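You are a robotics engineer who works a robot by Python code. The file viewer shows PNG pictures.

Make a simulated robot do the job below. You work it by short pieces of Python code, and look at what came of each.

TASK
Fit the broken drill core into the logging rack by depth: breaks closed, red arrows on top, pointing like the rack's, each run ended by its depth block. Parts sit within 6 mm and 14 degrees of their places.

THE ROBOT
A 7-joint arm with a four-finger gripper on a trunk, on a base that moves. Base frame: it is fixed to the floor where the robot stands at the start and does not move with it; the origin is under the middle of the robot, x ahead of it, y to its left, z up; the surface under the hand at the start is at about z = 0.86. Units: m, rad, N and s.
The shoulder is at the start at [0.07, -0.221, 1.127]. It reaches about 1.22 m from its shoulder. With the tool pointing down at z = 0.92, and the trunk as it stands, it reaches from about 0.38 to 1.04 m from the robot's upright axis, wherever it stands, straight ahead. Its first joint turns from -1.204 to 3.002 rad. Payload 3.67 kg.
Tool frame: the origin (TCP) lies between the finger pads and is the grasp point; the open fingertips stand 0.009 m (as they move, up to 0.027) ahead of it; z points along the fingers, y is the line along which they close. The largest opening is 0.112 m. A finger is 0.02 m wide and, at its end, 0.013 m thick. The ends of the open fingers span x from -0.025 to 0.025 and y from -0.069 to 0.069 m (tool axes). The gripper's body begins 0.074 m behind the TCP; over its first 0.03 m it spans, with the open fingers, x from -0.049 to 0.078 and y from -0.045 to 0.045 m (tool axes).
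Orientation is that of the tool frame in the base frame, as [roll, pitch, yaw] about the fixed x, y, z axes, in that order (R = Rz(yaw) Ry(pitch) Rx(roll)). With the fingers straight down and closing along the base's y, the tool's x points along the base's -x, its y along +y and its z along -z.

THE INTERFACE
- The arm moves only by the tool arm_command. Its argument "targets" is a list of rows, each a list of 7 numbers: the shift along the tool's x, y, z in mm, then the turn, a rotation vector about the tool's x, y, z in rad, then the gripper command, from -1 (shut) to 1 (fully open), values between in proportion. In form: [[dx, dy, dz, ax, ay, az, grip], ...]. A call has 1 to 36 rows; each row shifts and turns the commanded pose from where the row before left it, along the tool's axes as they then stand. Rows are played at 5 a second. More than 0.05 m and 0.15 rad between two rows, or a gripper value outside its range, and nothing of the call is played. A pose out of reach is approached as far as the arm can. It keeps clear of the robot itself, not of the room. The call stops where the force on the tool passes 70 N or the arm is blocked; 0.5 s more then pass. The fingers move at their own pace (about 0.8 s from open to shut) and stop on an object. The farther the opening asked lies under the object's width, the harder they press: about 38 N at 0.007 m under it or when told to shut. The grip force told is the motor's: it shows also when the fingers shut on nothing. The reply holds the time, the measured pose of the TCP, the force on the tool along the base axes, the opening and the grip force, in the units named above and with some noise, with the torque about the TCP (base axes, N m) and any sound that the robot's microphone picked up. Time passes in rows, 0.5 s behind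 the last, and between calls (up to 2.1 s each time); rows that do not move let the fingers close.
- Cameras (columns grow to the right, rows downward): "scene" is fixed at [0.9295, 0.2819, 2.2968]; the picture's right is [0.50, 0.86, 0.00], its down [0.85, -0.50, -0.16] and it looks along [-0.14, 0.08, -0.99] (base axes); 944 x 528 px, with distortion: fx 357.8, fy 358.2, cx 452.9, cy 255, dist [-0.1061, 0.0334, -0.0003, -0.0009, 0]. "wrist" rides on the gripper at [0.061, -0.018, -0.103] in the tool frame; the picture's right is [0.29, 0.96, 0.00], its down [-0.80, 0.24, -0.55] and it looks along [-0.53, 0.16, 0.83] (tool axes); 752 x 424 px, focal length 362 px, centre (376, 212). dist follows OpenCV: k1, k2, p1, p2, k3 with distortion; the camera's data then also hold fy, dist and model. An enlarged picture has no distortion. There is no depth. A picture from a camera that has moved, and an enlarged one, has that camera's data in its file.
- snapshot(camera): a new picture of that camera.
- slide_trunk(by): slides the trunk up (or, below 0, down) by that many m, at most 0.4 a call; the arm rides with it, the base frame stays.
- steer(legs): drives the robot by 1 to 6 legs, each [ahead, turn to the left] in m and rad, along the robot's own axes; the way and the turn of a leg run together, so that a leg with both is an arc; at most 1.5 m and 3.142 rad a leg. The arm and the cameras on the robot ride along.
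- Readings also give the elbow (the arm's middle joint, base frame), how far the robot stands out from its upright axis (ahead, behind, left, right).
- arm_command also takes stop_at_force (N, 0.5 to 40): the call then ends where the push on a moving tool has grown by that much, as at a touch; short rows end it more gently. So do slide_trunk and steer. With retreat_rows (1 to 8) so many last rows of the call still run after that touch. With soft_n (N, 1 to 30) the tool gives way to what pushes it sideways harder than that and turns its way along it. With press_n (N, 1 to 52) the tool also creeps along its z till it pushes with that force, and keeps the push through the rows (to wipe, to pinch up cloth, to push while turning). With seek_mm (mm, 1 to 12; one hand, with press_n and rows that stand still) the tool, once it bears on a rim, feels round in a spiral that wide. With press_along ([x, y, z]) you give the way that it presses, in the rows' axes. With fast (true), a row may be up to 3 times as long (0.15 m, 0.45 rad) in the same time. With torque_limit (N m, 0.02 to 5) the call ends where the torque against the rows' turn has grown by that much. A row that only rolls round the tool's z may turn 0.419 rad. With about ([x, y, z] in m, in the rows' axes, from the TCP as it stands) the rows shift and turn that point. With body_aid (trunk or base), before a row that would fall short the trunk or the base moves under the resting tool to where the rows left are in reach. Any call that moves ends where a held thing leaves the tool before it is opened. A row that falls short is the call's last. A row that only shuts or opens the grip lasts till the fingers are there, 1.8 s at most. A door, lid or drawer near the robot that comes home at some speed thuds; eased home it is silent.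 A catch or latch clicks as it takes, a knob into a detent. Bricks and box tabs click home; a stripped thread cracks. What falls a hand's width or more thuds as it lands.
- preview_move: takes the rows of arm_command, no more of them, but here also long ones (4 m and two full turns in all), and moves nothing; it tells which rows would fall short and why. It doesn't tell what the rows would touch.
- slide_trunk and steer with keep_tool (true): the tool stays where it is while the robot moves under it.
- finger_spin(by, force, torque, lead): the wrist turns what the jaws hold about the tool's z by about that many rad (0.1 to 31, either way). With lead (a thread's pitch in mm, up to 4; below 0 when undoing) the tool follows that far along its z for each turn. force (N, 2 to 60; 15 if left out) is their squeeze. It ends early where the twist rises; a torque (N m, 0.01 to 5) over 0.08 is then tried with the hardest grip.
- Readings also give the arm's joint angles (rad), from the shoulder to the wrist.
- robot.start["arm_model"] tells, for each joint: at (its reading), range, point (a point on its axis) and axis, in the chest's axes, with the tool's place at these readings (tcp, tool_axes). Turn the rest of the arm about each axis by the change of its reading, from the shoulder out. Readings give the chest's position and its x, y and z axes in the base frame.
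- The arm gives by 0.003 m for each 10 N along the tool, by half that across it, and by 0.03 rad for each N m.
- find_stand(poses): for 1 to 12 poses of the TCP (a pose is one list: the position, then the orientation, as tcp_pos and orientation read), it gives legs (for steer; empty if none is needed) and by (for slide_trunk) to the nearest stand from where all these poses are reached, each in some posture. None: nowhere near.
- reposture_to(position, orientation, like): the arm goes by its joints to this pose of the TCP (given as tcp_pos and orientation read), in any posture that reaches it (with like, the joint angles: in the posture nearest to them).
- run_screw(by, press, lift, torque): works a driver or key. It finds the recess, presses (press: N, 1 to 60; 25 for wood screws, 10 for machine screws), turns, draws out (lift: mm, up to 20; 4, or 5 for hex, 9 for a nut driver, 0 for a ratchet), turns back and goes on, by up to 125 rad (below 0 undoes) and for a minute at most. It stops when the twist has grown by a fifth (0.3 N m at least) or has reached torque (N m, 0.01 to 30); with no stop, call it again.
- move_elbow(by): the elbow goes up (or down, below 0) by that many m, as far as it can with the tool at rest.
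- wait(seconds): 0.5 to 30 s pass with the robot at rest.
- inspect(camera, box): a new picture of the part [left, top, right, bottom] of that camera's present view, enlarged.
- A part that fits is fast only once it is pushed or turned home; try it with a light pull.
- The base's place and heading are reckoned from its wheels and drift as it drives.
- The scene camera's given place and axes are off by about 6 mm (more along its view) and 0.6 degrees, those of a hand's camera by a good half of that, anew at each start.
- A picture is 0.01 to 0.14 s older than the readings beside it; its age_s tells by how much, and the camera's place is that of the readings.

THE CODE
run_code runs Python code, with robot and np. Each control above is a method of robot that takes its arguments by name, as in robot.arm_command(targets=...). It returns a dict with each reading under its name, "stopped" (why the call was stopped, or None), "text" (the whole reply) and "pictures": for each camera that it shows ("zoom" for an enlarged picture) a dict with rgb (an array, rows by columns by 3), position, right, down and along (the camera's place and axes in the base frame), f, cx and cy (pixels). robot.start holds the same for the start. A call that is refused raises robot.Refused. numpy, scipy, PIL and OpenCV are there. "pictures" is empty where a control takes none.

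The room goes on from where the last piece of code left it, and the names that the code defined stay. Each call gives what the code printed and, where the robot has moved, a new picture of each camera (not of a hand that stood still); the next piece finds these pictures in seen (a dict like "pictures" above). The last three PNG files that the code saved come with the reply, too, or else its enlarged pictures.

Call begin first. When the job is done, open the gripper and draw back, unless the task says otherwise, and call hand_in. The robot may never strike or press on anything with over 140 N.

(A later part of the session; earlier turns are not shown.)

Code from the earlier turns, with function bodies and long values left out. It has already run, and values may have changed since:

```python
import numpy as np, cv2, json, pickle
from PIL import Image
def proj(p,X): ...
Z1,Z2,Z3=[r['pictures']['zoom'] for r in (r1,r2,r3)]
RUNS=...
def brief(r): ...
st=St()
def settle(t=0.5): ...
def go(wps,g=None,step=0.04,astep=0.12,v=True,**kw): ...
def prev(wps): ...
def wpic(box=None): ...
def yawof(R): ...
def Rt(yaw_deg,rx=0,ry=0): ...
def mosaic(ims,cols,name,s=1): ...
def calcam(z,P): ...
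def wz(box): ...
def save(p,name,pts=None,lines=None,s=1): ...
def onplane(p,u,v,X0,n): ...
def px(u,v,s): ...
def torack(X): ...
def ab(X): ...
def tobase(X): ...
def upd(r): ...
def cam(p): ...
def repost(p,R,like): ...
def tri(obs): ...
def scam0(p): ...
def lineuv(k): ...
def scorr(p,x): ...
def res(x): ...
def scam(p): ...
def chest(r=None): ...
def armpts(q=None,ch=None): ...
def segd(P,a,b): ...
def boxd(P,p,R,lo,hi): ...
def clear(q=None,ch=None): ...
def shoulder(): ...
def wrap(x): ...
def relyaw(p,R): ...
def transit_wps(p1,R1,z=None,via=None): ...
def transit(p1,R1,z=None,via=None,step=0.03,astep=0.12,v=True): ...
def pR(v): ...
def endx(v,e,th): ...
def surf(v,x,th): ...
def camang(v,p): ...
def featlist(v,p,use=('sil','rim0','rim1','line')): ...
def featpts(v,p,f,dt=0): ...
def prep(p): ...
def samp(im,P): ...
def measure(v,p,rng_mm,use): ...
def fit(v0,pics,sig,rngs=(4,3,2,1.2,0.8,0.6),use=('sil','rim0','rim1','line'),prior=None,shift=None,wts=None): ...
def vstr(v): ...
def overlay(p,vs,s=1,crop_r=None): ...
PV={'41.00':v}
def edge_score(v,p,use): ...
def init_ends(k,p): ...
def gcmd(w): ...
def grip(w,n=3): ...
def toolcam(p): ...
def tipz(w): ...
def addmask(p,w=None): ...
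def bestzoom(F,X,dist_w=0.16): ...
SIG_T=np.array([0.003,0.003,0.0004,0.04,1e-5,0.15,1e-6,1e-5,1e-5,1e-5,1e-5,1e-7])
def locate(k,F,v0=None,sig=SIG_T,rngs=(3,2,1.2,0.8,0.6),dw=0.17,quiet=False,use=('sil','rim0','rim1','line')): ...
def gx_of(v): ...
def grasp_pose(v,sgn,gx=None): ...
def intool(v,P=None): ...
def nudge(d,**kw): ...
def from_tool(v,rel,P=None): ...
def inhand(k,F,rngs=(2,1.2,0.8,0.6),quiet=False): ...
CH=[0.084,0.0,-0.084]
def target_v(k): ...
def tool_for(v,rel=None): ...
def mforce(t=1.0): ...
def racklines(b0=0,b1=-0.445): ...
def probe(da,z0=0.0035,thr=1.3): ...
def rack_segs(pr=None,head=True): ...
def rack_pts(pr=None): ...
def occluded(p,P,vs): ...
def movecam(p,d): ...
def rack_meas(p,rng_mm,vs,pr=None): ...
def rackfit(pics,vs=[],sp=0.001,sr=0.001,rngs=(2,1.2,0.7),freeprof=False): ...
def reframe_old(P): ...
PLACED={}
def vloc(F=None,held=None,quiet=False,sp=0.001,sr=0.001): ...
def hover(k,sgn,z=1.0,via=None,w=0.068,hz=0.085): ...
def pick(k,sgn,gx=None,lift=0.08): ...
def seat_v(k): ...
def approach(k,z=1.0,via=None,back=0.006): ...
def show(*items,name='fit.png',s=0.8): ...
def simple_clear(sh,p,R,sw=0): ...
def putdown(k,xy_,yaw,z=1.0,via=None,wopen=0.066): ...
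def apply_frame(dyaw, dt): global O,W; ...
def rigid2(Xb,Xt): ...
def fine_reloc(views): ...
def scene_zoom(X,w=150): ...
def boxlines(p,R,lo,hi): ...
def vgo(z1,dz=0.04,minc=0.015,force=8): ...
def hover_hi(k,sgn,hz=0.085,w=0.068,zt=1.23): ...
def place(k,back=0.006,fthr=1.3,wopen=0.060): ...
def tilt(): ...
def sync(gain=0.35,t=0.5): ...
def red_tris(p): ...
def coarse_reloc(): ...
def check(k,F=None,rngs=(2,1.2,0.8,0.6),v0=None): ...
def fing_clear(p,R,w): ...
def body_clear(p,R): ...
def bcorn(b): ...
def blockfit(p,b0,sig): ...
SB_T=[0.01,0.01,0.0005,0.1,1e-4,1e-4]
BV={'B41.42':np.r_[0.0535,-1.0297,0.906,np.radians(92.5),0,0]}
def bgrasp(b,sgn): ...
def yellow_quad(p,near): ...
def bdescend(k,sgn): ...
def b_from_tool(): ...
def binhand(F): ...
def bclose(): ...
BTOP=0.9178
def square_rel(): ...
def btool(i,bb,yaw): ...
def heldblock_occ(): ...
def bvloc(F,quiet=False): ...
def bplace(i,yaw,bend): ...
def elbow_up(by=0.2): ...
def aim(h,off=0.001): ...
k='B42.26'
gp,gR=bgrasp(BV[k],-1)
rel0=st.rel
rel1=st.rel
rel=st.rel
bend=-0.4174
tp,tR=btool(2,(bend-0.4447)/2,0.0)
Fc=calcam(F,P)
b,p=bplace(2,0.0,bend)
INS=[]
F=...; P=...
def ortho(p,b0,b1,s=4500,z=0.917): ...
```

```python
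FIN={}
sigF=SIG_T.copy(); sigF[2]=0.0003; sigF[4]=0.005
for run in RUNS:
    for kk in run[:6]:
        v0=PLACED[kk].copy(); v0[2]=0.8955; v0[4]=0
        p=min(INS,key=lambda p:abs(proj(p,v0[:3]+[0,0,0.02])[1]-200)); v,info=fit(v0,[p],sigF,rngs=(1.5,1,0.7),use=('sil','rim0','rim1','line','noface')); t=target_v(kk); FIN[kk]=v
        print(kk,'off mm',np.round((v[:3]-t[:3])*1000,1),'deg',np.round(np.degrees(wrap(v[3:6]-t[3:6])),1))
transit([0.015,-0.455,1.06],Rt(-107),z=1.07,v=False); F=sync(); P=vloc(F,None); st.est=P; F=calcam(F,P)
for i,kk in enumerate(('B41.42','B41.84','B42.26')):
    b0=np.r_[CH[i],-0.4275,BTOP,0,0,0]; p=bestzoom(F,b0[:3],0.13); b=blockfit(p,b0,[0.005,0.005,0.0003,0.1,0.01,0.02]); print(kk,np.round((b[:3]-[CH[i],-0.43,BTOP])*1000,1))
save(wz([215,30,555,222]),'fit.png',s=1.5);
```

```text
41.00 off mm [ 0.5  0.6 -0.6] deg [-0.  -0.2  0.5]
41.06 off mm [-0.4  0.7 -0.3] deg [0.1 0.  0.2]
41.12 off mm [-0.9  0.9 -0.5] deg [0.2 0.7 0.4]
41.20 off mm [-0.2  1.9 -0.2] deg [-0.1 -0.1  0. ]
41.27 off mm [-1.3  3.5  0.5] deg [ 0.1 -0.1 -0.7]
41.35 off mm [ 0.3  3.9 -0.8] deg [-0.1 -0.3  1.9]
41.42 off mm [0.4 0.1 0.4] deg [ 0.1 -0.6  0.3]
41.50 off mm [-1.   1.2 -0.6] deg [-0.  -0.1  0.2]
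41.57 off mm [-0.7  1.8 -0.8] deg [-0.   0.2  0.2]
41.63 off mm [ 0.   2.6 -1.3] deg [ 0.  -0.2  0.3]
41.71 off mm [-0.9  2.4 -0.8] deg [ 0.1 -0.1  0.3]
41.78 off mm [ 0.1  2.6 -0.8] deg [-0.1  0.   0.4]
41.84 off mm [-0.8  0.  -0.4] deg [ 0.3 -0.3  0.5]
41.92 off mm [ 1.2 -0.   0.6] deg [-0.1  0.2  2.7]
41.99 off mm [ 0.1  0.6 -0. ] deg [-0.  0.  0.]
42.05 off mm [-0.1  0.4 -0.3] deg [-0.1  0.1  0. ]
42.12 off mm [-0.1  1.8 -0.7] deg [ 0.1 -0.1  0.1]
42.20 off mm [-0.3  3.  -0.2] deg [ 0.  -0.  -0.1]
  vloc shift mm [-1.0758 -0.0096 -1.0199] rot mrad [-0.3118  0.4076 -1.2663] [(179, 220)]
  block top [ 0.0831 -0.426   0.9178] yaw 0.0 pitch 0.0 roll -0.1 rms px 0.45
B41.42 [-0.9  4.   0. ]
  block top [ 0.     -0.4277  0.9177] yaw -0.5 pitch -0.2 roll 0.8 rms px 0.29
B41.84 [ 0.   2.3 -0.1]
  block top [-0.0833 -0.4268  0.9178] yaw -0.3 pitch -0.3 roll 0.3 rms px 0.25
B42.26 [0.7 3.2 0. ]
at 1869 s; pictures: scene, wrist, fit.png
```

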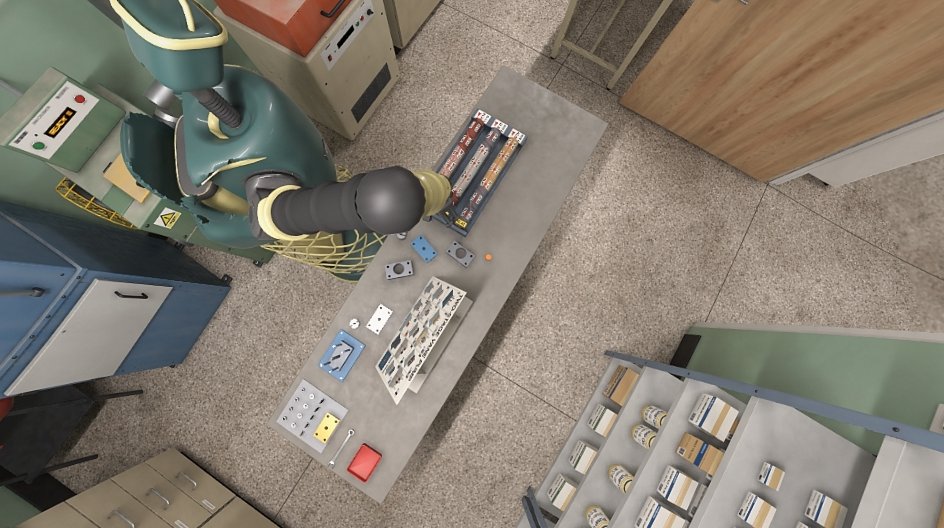

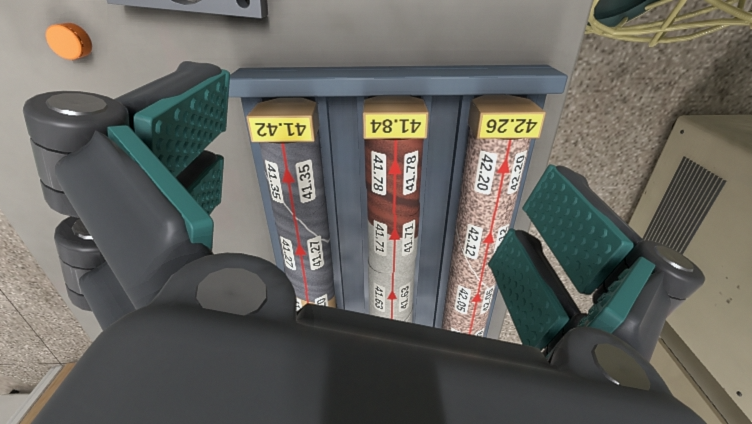

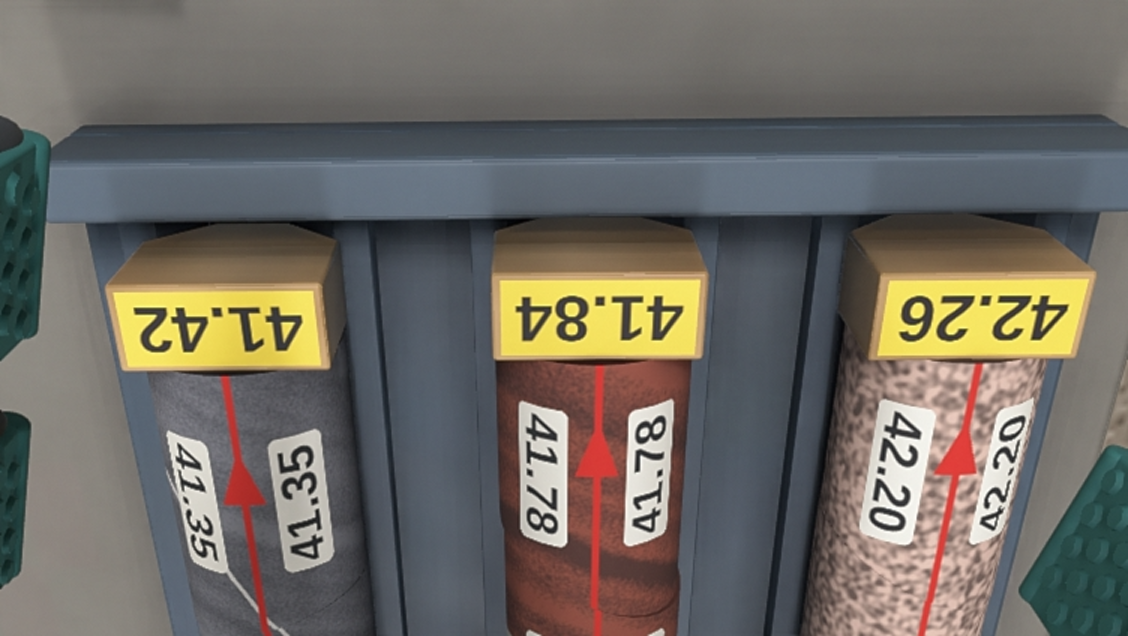

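```python
k='B41.42'; BV[k]=np.r_[0.0838,-0.4262,BTOP,0,0,0]
grip(0.060); gp,gR=bgrasp(BV[k],-1); transit(gp+[0,0,0.05],gR,v=False); F=sync(); p=bestzoom(F,BV[k][:3],0.14); BV[k]=blockfit(p,BV[k],SB_T)
b,p1=bdescend(k,-1); square_rel()
grip(0.051,2); r=grip(0.043,3); print('grip',r['width'],r['gripper_force'],r['contact_force'])
del PLACED['B0']
F=sync(0); P0=bvloc(F); nudge([0,-0.0007,0.001],v=False); f0=mforce(1.0)
for n in range(6):
    P=bvloc(calcam(wpic(),st.cmd),True); d=P[0]-P0[0]; print(d*1000)
    if d[1]<-0.0014: break
    nudge([0,-0.0005,0],v=False); settle()
for n in range(8):
    nudge([0,0,-0.0005],v=False); f=mforce(0.5)-f0
    if f[2]>1.2: break
print(n,f); grip(0.050,3); grip(0.060,2); nudge([0,0,0.02],step=0.004,v=False); nudge([0,0,0.03],step=0.015,v=False)
PLACED['B0']=np.r_[0.084,-0.428,0.895,np.pi/2,0,0,0,0,0,0,0,0.032]
F=sync(); P=vloc(F,None); st.est=P; F=calcam(F,P); p=bestzoom(F,BV[k][:3],0.13); b=blockfit(p,BV[k],[0.005,0.005,0.0005,0.1,0.01,0.02]); BV[k]=b; print('off',(b[:3]-[0.084,-0.43,BTOP])*1000); save(p,'fit.png',pts=bcorn(b));
```

```text
block top [ 0.0837 -0.4268  0.9178] yaw -0.0 pitch -0.0 roll 0.0 rms px 0.34
  block top [ 0.0834 -0.4267  0.9184] yaw 0.1 pitch -0.0 roll 0.0 rms px 0.53
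  in tool [ 0.1991  0.7943 12.0308] {'upper': np.float64(0.417), 'fore': np.float64(0.232), 'wrist': np.float64(0.212), 'body': np.float64(0.149)}
  block top [ 0.0839 -0.4267  0.9181] yaw 0.1 pitch 0.0 roll 0.0 rms px 0.68
  in tool [ 0.1436  0.0842 14.0279]
grip 0.0467 18.4 [2.1, -0.5, 0.8]
  vloc shift mm [ 0.0008 -0.0073  0.0163] rot mrad [-0.0015  0.2438 -1.0711] [(44, 44)]
[-0.3968 -0.5061  1.0006]
[-0.6337 -1.2372  1.0552]
[-0.1405 -1.4428  0.8991]
2 [-0.0934  0.0167  2.82  ]
  vloc shift mm [ 0.953  -0.2474  0.3168] rot mrad [ 0.0081  0.0371 -1.1516] [(71, 74)]
  block top [ 0.0841 -0.4284  0.9184] yaw 0.2 pitch 0.6 roll 0.3 rms px 0.53
off [0.0573 1.6459 0.6131]
at 1892 s; pictures: scene, wrist, fit.png
```

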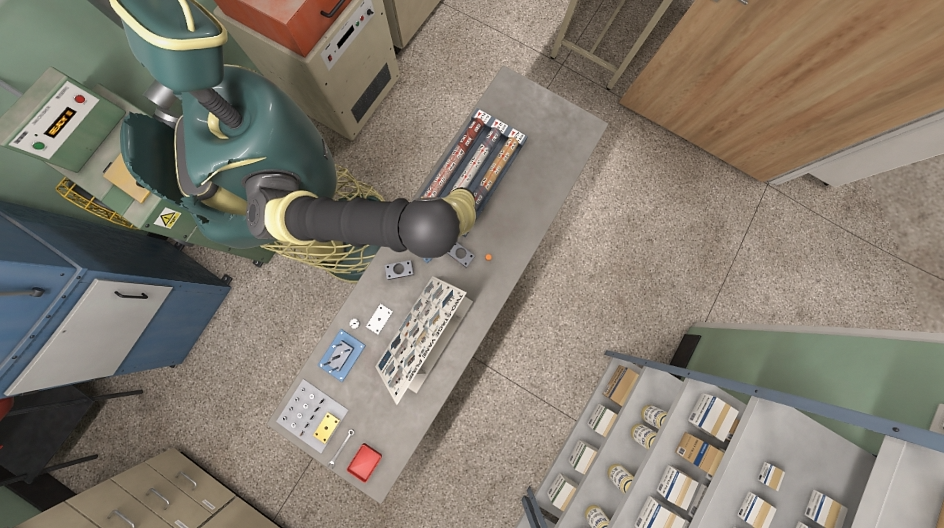

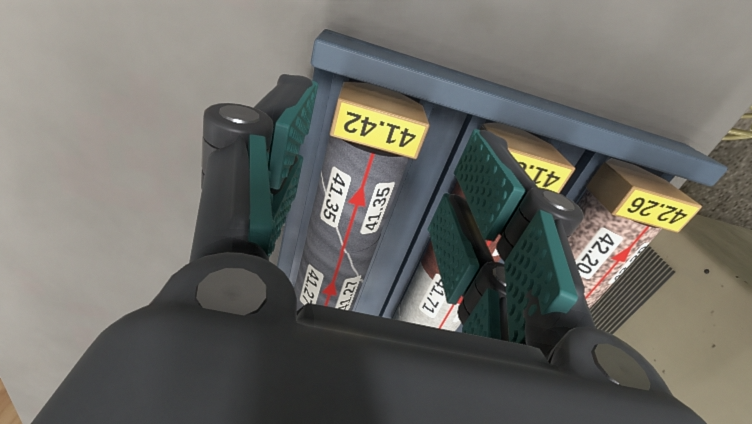

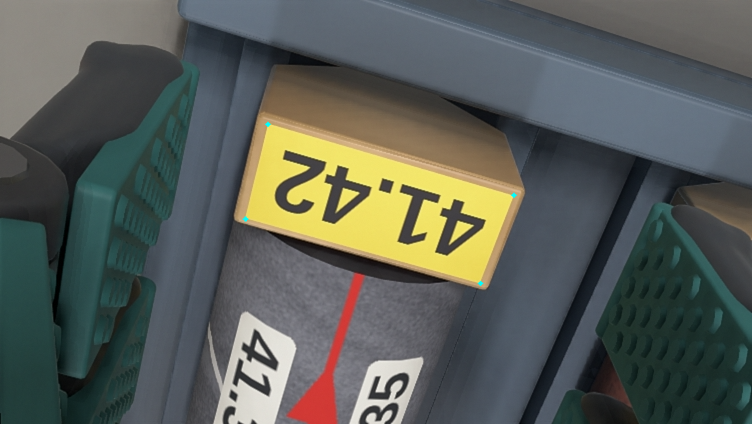

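```python
k='41.35'; v0=target_v(k); v0[1]+=0.0033; PV[k]=v0; gx=0.002
gp,gR=grasp_pose(v0,+1,gx); go([(gp+[0,0,0.06],gR)],step=0.008,v=False); F=sync()
useN=('sil','rim0','rim1','line','noface'); v,p=locate(k,F,v0,rngs=(2,1.2,0.8,0.6),use=useN); gp,gR=grasp_pose(v,+1,gx)
r=go([(gp+[0,0,0.03],gR),(gp,gR)],step=0.004,stop_at_force=4,v=False); assert not r['stopped'],r['text']
sigR=SIG_T.copy(); sigR[2]=0.001
for it in range(2):
    F=sync(); v,p=locate(k,F,v,sigR,rngs=(2,1.2,0.8,0.6),use=useN); d,Rr=intool(v); print('in tool',d*1000)
    if abs(d[1])<0.0004: break
    nudge(st.cmd[1]@np.array([0,d[1],0]),v=False)
assert abs(d[1])<0.001 and abs(d[0]+gx)<0.0025
st.rel=(d,Rr); grip(0.051,2); r=grip(0.042,3); print('grip',r['width'],r['gripper_force'],r['contact_force'])
def blockref():
    F=calcam(wpic(),st.cmd); keep=st.est; st.est=st.cmd; p=bestzoom(F,BV['B41.42'][:3],0.13); st.est=keep
    return intool(blockfit(p,BV['B41.42'],[0.005,0.005,0.003,0.01,1e-3,1e-3]),st.cmd)[0]
d0=blockref(); print(d0*1000)
```

```text
41.35 c [ 0.0837 -0.3813  0.8952] yaw -90.1 pitch -0.0 roll 0.5 sil-1:22/24 sil1:16/24 rim0:23/30 rim1:29/32 line0:19/19
  41.35 c [ 0.084  -0.3814  0.8952] yaw -90.1 pitch -0.0 roll 0.5 sil-1:23/24 sil1:13/15 rim0:16/18 rim1:25/30 line0:19/19
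in tool [-2.798  -0.1173 16.4514]
grip 0.0473 22.3 [-0.9, 0.4, 1.3]
  block top [ 0.0844 -0.4282  0.9184] yaw 0.1 pitch 0.6 roll 0.3 rms px 0.40
[44.3977 -0.6294 -6.4701]
at 1901 s; pictures: scene, wrist, 2390_zoom.png, 2394_zoom.png, 2398_zoom.png
```

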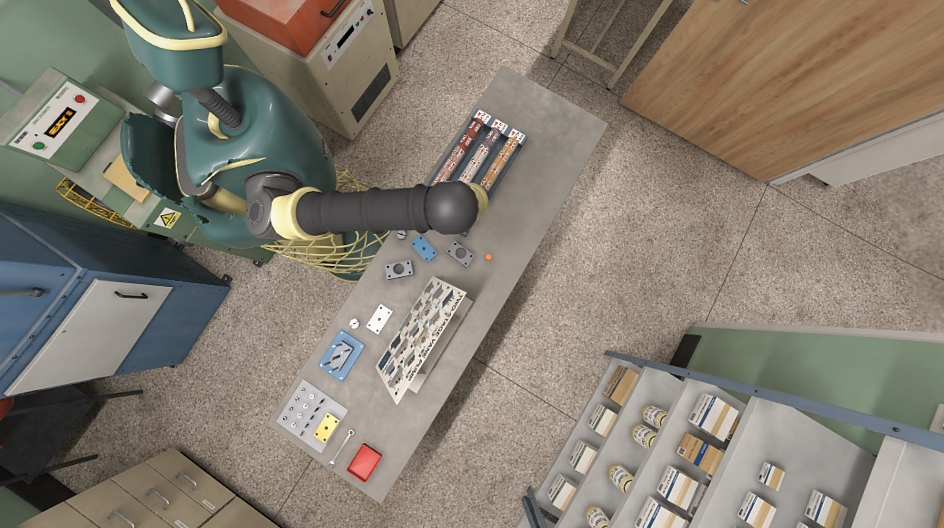

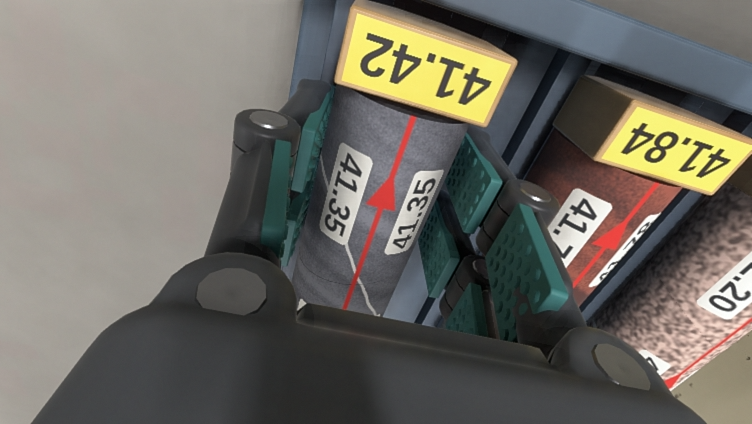

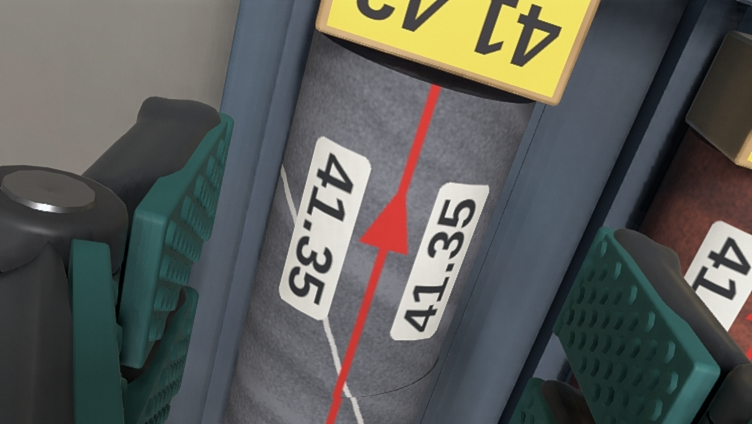

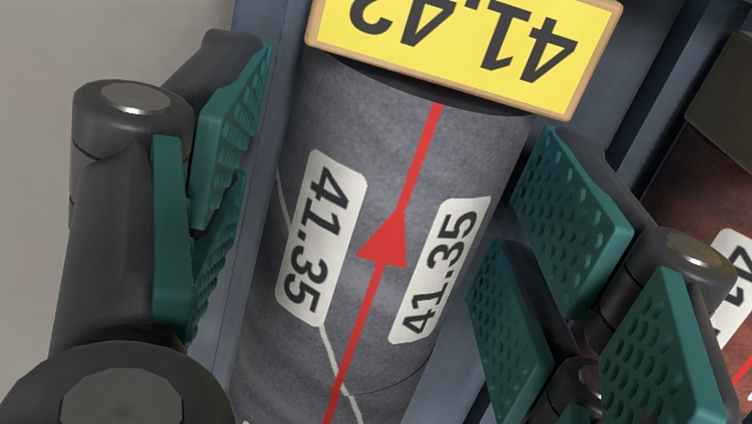

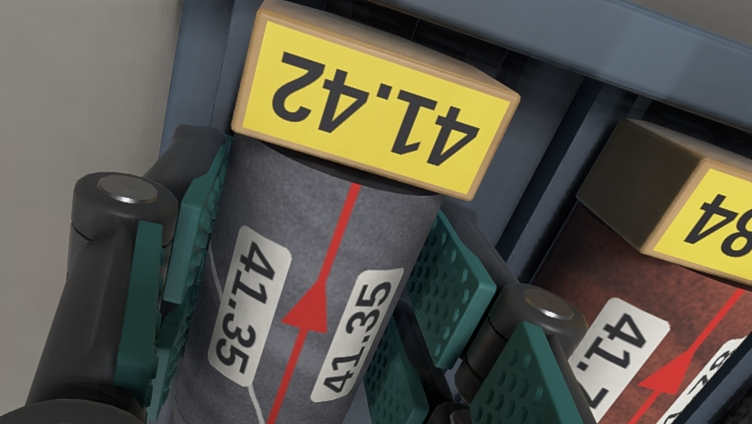

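```python
nudge([0,-0.0003,0.0006],v=False); settle()
for n in range(7):
    d1=blockref(); print((d1-d0)*1000,st.r['mean force'])
    if d0[0]-d1[0]>0.0007: break
    nudge([0,-0.0003,0],v=False); settle()
for n in range(6):
    f=mforce(0.5); print(f)
    if f[2]>-1.0: break
    nudge([0,0,-0.0004],v=False)
print((blockref()-d0)*1000)
grip(0.050,3); grip(0.060,2); nudge([0,0,0.016],step=0.004,v=False); nudge([0,0,0.04],step=0.015,v=False)
a4=check(k); show(a4,s=1); save(a4[1],'raw.png');
```

```text
block top [ 0.084  -0.4283  0.919 ] yaw 0.1 pitch 0.6 roll 0.3 rms px 0.45
[-0.2191  0.3873 -0.0026] [-0.13, -0.1, -0.13]
  block top [ 0.0839 -0.4286  0.9189] yaw 0.1 pitch 0.6 roll 0.3 rms px 0.52
[-0.1545  0.4446  0.0802] [0.06, -0.17, 0.07]
  block top [ 0.0839 -0.4289  0.9189] yaw 0.1 pitch 0.6 roll 0.3 rms px 0.63
[-0.1287  0.4306  0.0778] [-0.26, -0.28, 0.05]
  block top [ 0.0843 -0.4287  0.9191] yaw -0.0 pitch 0.6 roll 0.3 rms px 0.32
[-0.6377  0.0373 -0.1005] [-0.07, 0.74, 0.79]
  block top [ 0.084  -0.4287  0.919 ] yaw 0.2 pitch 0.6 roll 0.3 rms px 0.58
[-0.9733  0.4051  0.0454] [0.04, -0.18, -0.05]
[-0.4163 -0.5134 -0.12  ]
  block top [ 0.0839 -0.4289  0.9192] yaw 0.1 pitch 0.6 roll 0.3 rms px 0.37
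[-0.78    0.4132 -0.1263]
  PLACED 41.35 off mm [-0.3376  1.5573  2.0448] deg [-0.0199 -1.2571  0.6833] sil-1:24/24 sil1:18/24 rim0:29/32 rim1:24/32 line0:19/19
at 1911 s; pictures: scene, wrist, fit.png, raw.png
```

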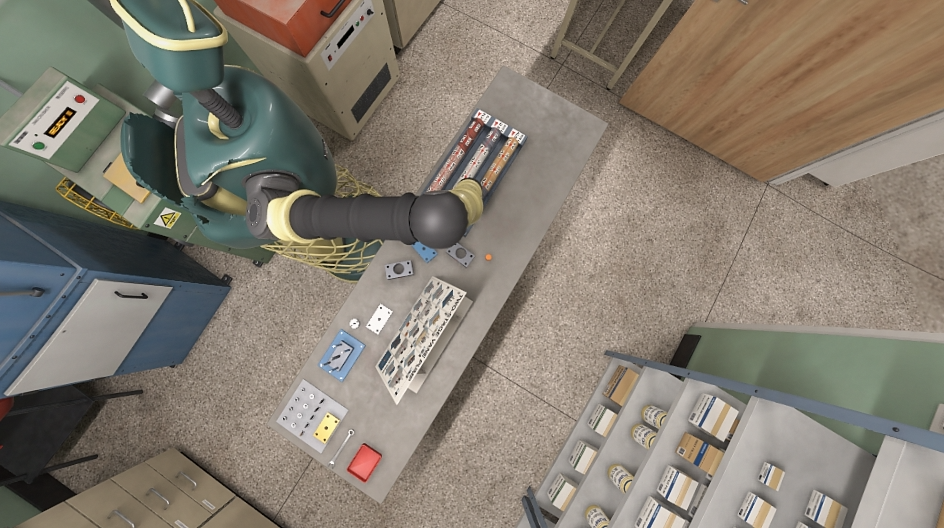

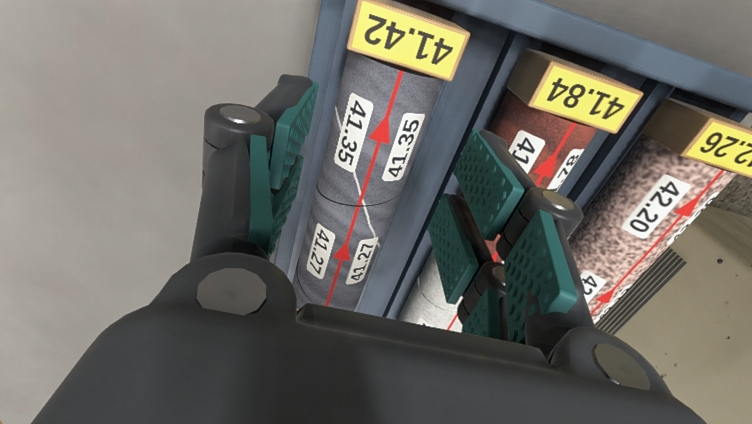

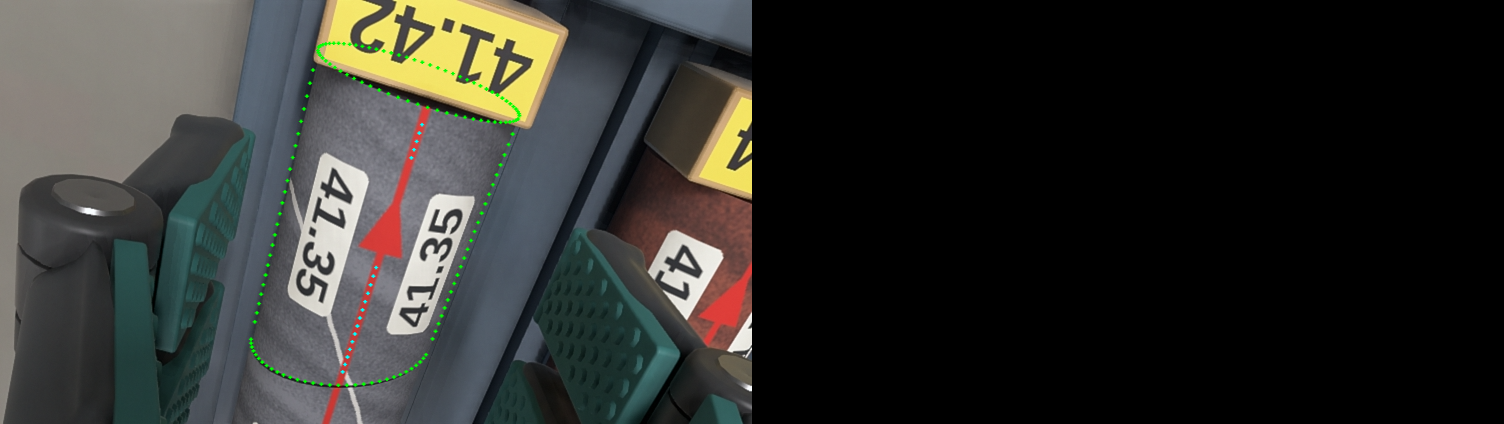

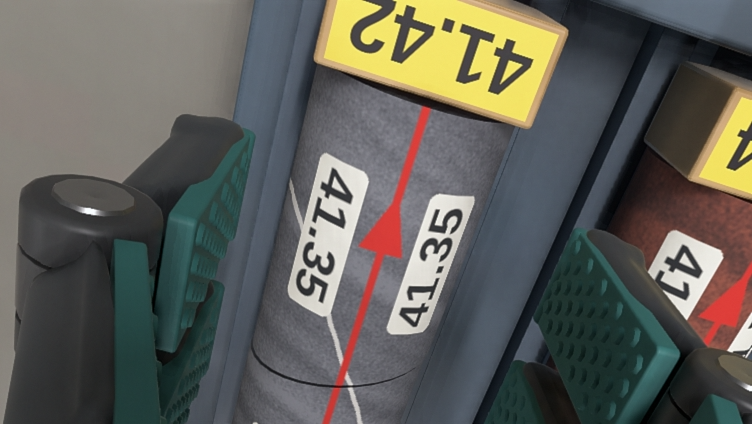

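```python
transit([0.06,-0.37,1.06],Rt(-107),z=1.06,v=False); grip(0.112); F=sync(); P=vloc(F,None,True); st.est=P; p=addmask(wz([225,10,535,185])); 
for kk in ('41.27','41.35'):
    v0=target_v(kk); v0[1]+=0.003; v,info=fit(v0,[p],sigF,rngs=(1.5,1,0.7),use=useN); t=target_v(kk); print(kk,'off mm',np.round((v[:3]-t[:3])*1000,1),'deg',np.round(np.degrees(wrap(v[3:6]-t[3:6])),1))
transit([0.25,-0.15,1.25],Rt(-130),z=1.25,v=False); transit([0.2,0.05,1.25],Rt(-130),v=False); sync(); brief(st.r)
zr=robot.inspect(camera='scene',box=[380,105,560,240])['pictures']['zoom']
n2=robot.inspect(camera='scene', box=[350,190,550,350])['pictures']['zoom']; n3=robot.inspect(camera='scene', box=[270,320,490,510])['pictures']['zoom']
mosaic([Z2['rgb'],n2['rgb'],Z3['rgb'],n3['rgb']],2,'cmp.png',0.8); Image.fromarray(zr['rgb']).save('rack.png'); save(p,'end.png');
```

```text
41.27 off mm [0.3 2.4 0.7] deg [-0.2 -0.2  0.2]
41.35 off mm [-0.3  2.9  0.7] deg [-0.   0.  -0.4]
t=1921.9 stopped: None | ab [0.1987 0.0515 1.2494] F [-0.2 -0.3 -0.5] w 0.112 gf 0.0 | q [ 1.937 -0.07   0.621  0.665 -0.567 -1.375  0.339] cz 1.377
at 1922 s; pictures: scene, wrist, cmp.png, rack.png, end.png
```

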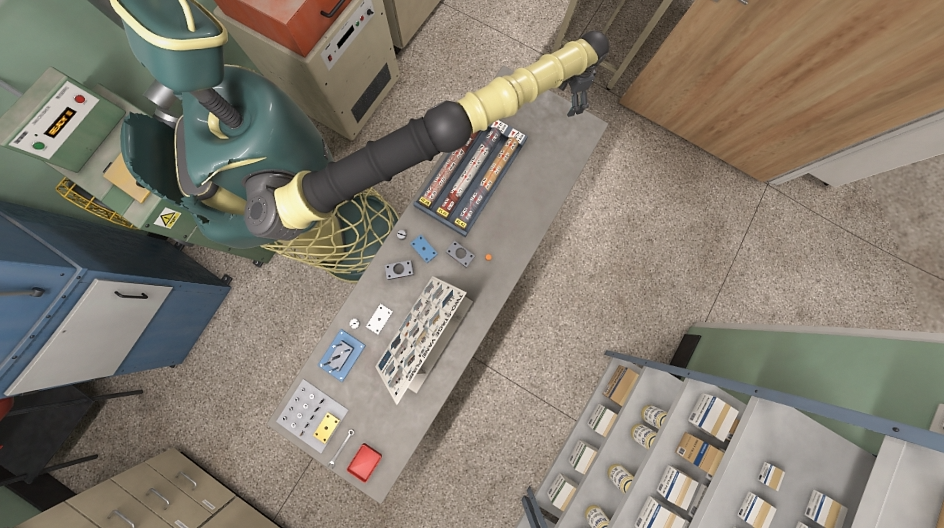

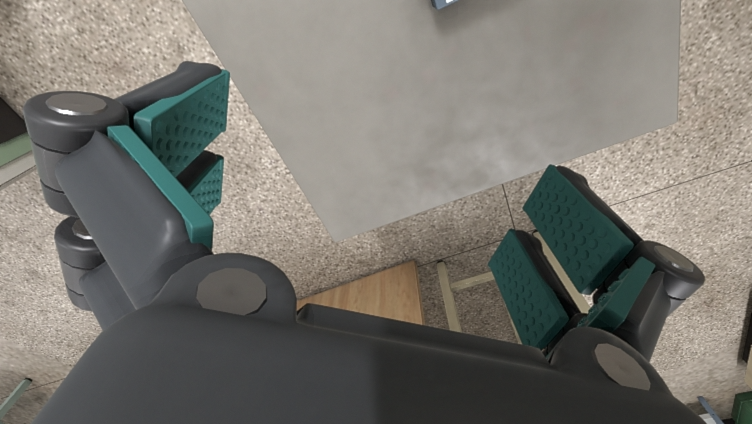

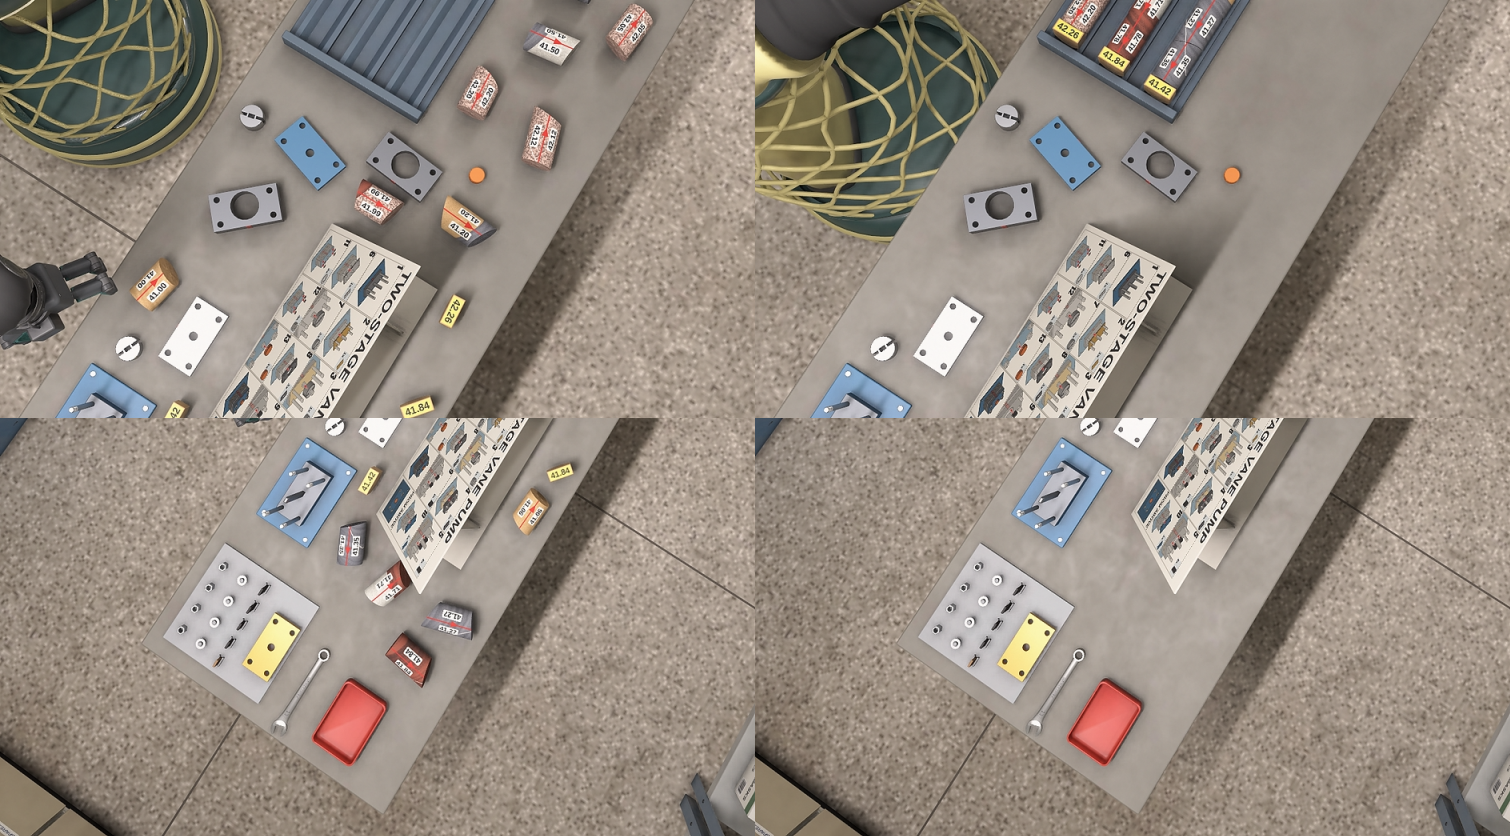

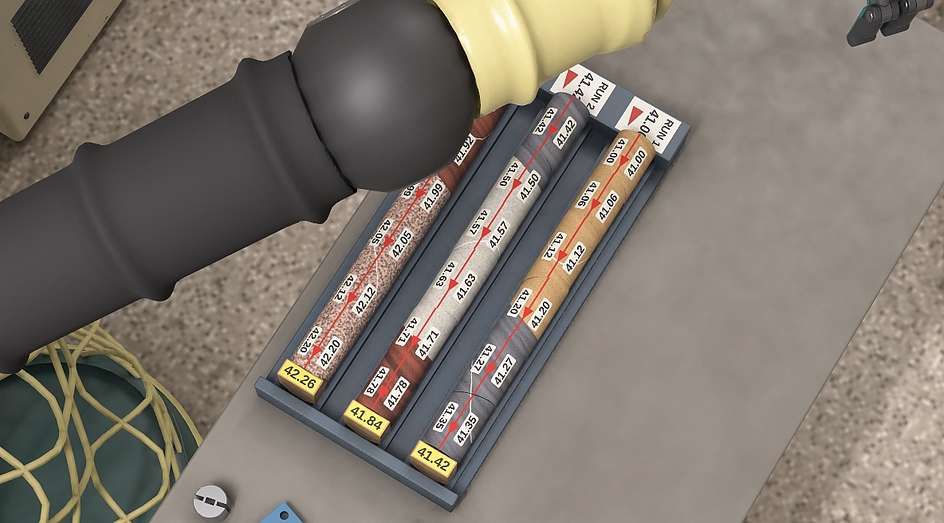

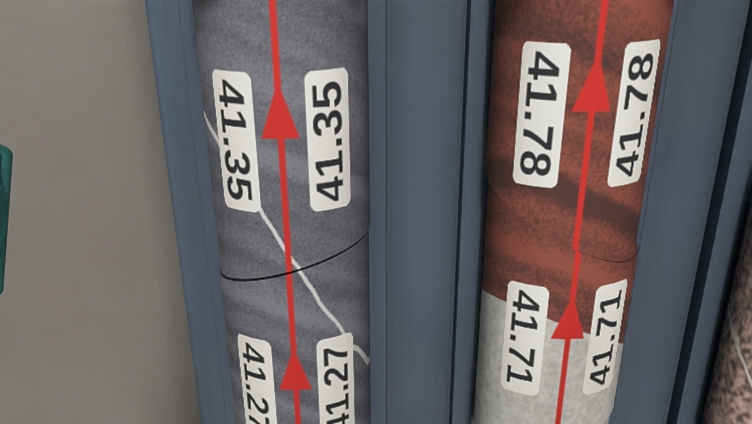

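```python
transit([0.15,-0.3,1.28],Rt(-150),z=1.28,v=False); transit([0.10,-0.68,1.30],Rt(170),z=1.30,v=False); r=settle(3.0); brief(r); print(clear(),tilt())
Image.fromarray(robot.inspect(camera='scene',box=[380,105,560,240])['pictures']['zoom']['rgb']).save('rack.png')
```

```text
t=1934.0 stopped: None | ab [ 0.102  -0.6808  1.2983] F [ 0.1 -1.1  0. ] w 0.112 gf 0.0 | q [ 2.869  1.662  0.686  2.395 -1.321 -1.909  1.775] cz 1.381
{'upper': np.float64(0.224), 'fore': np.float64(0.228), 'wrist': np.float64(0.288), 'body': np.float64(0.25)} 0.040514227472354454
at 1934 s; pictures: scene, wrist, rack.png
```

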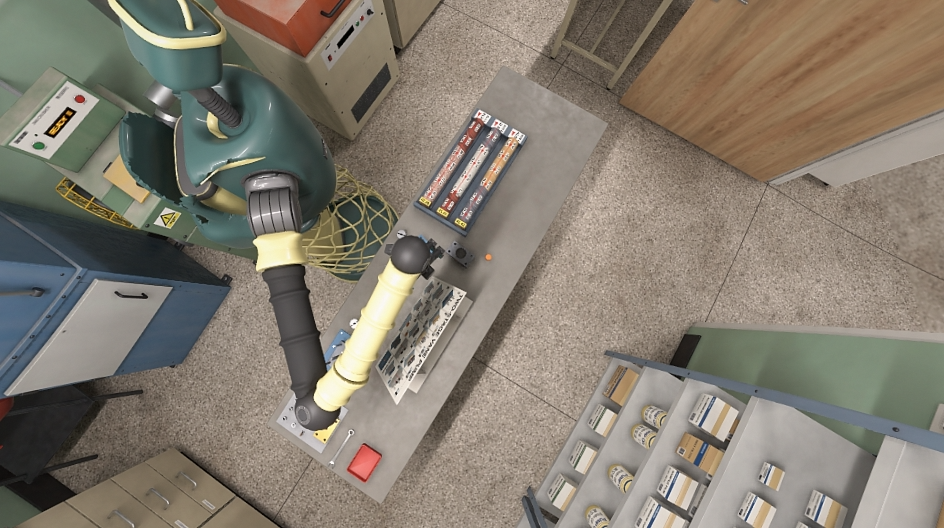

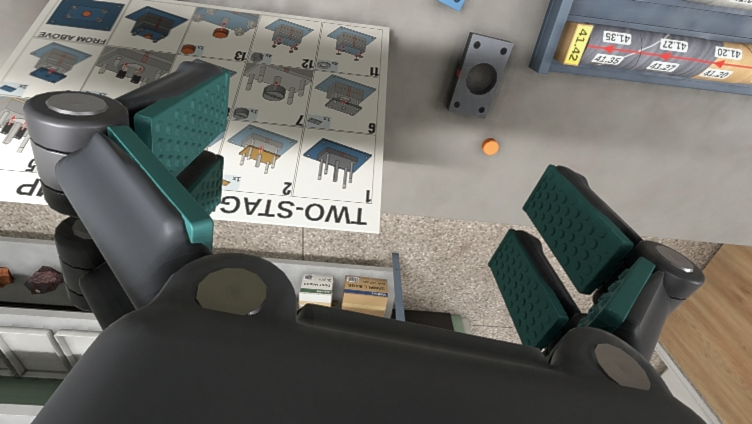

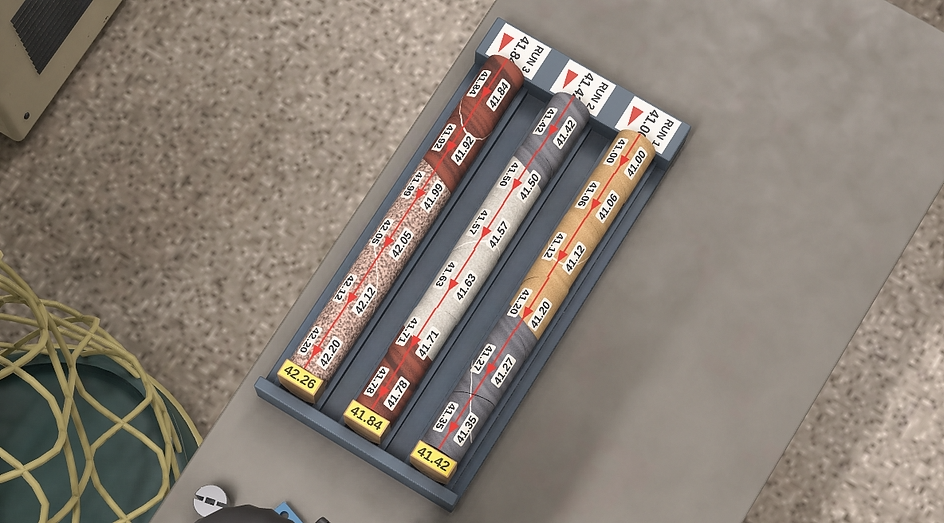

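Request:
hand_in()

```text
Handed in.
```

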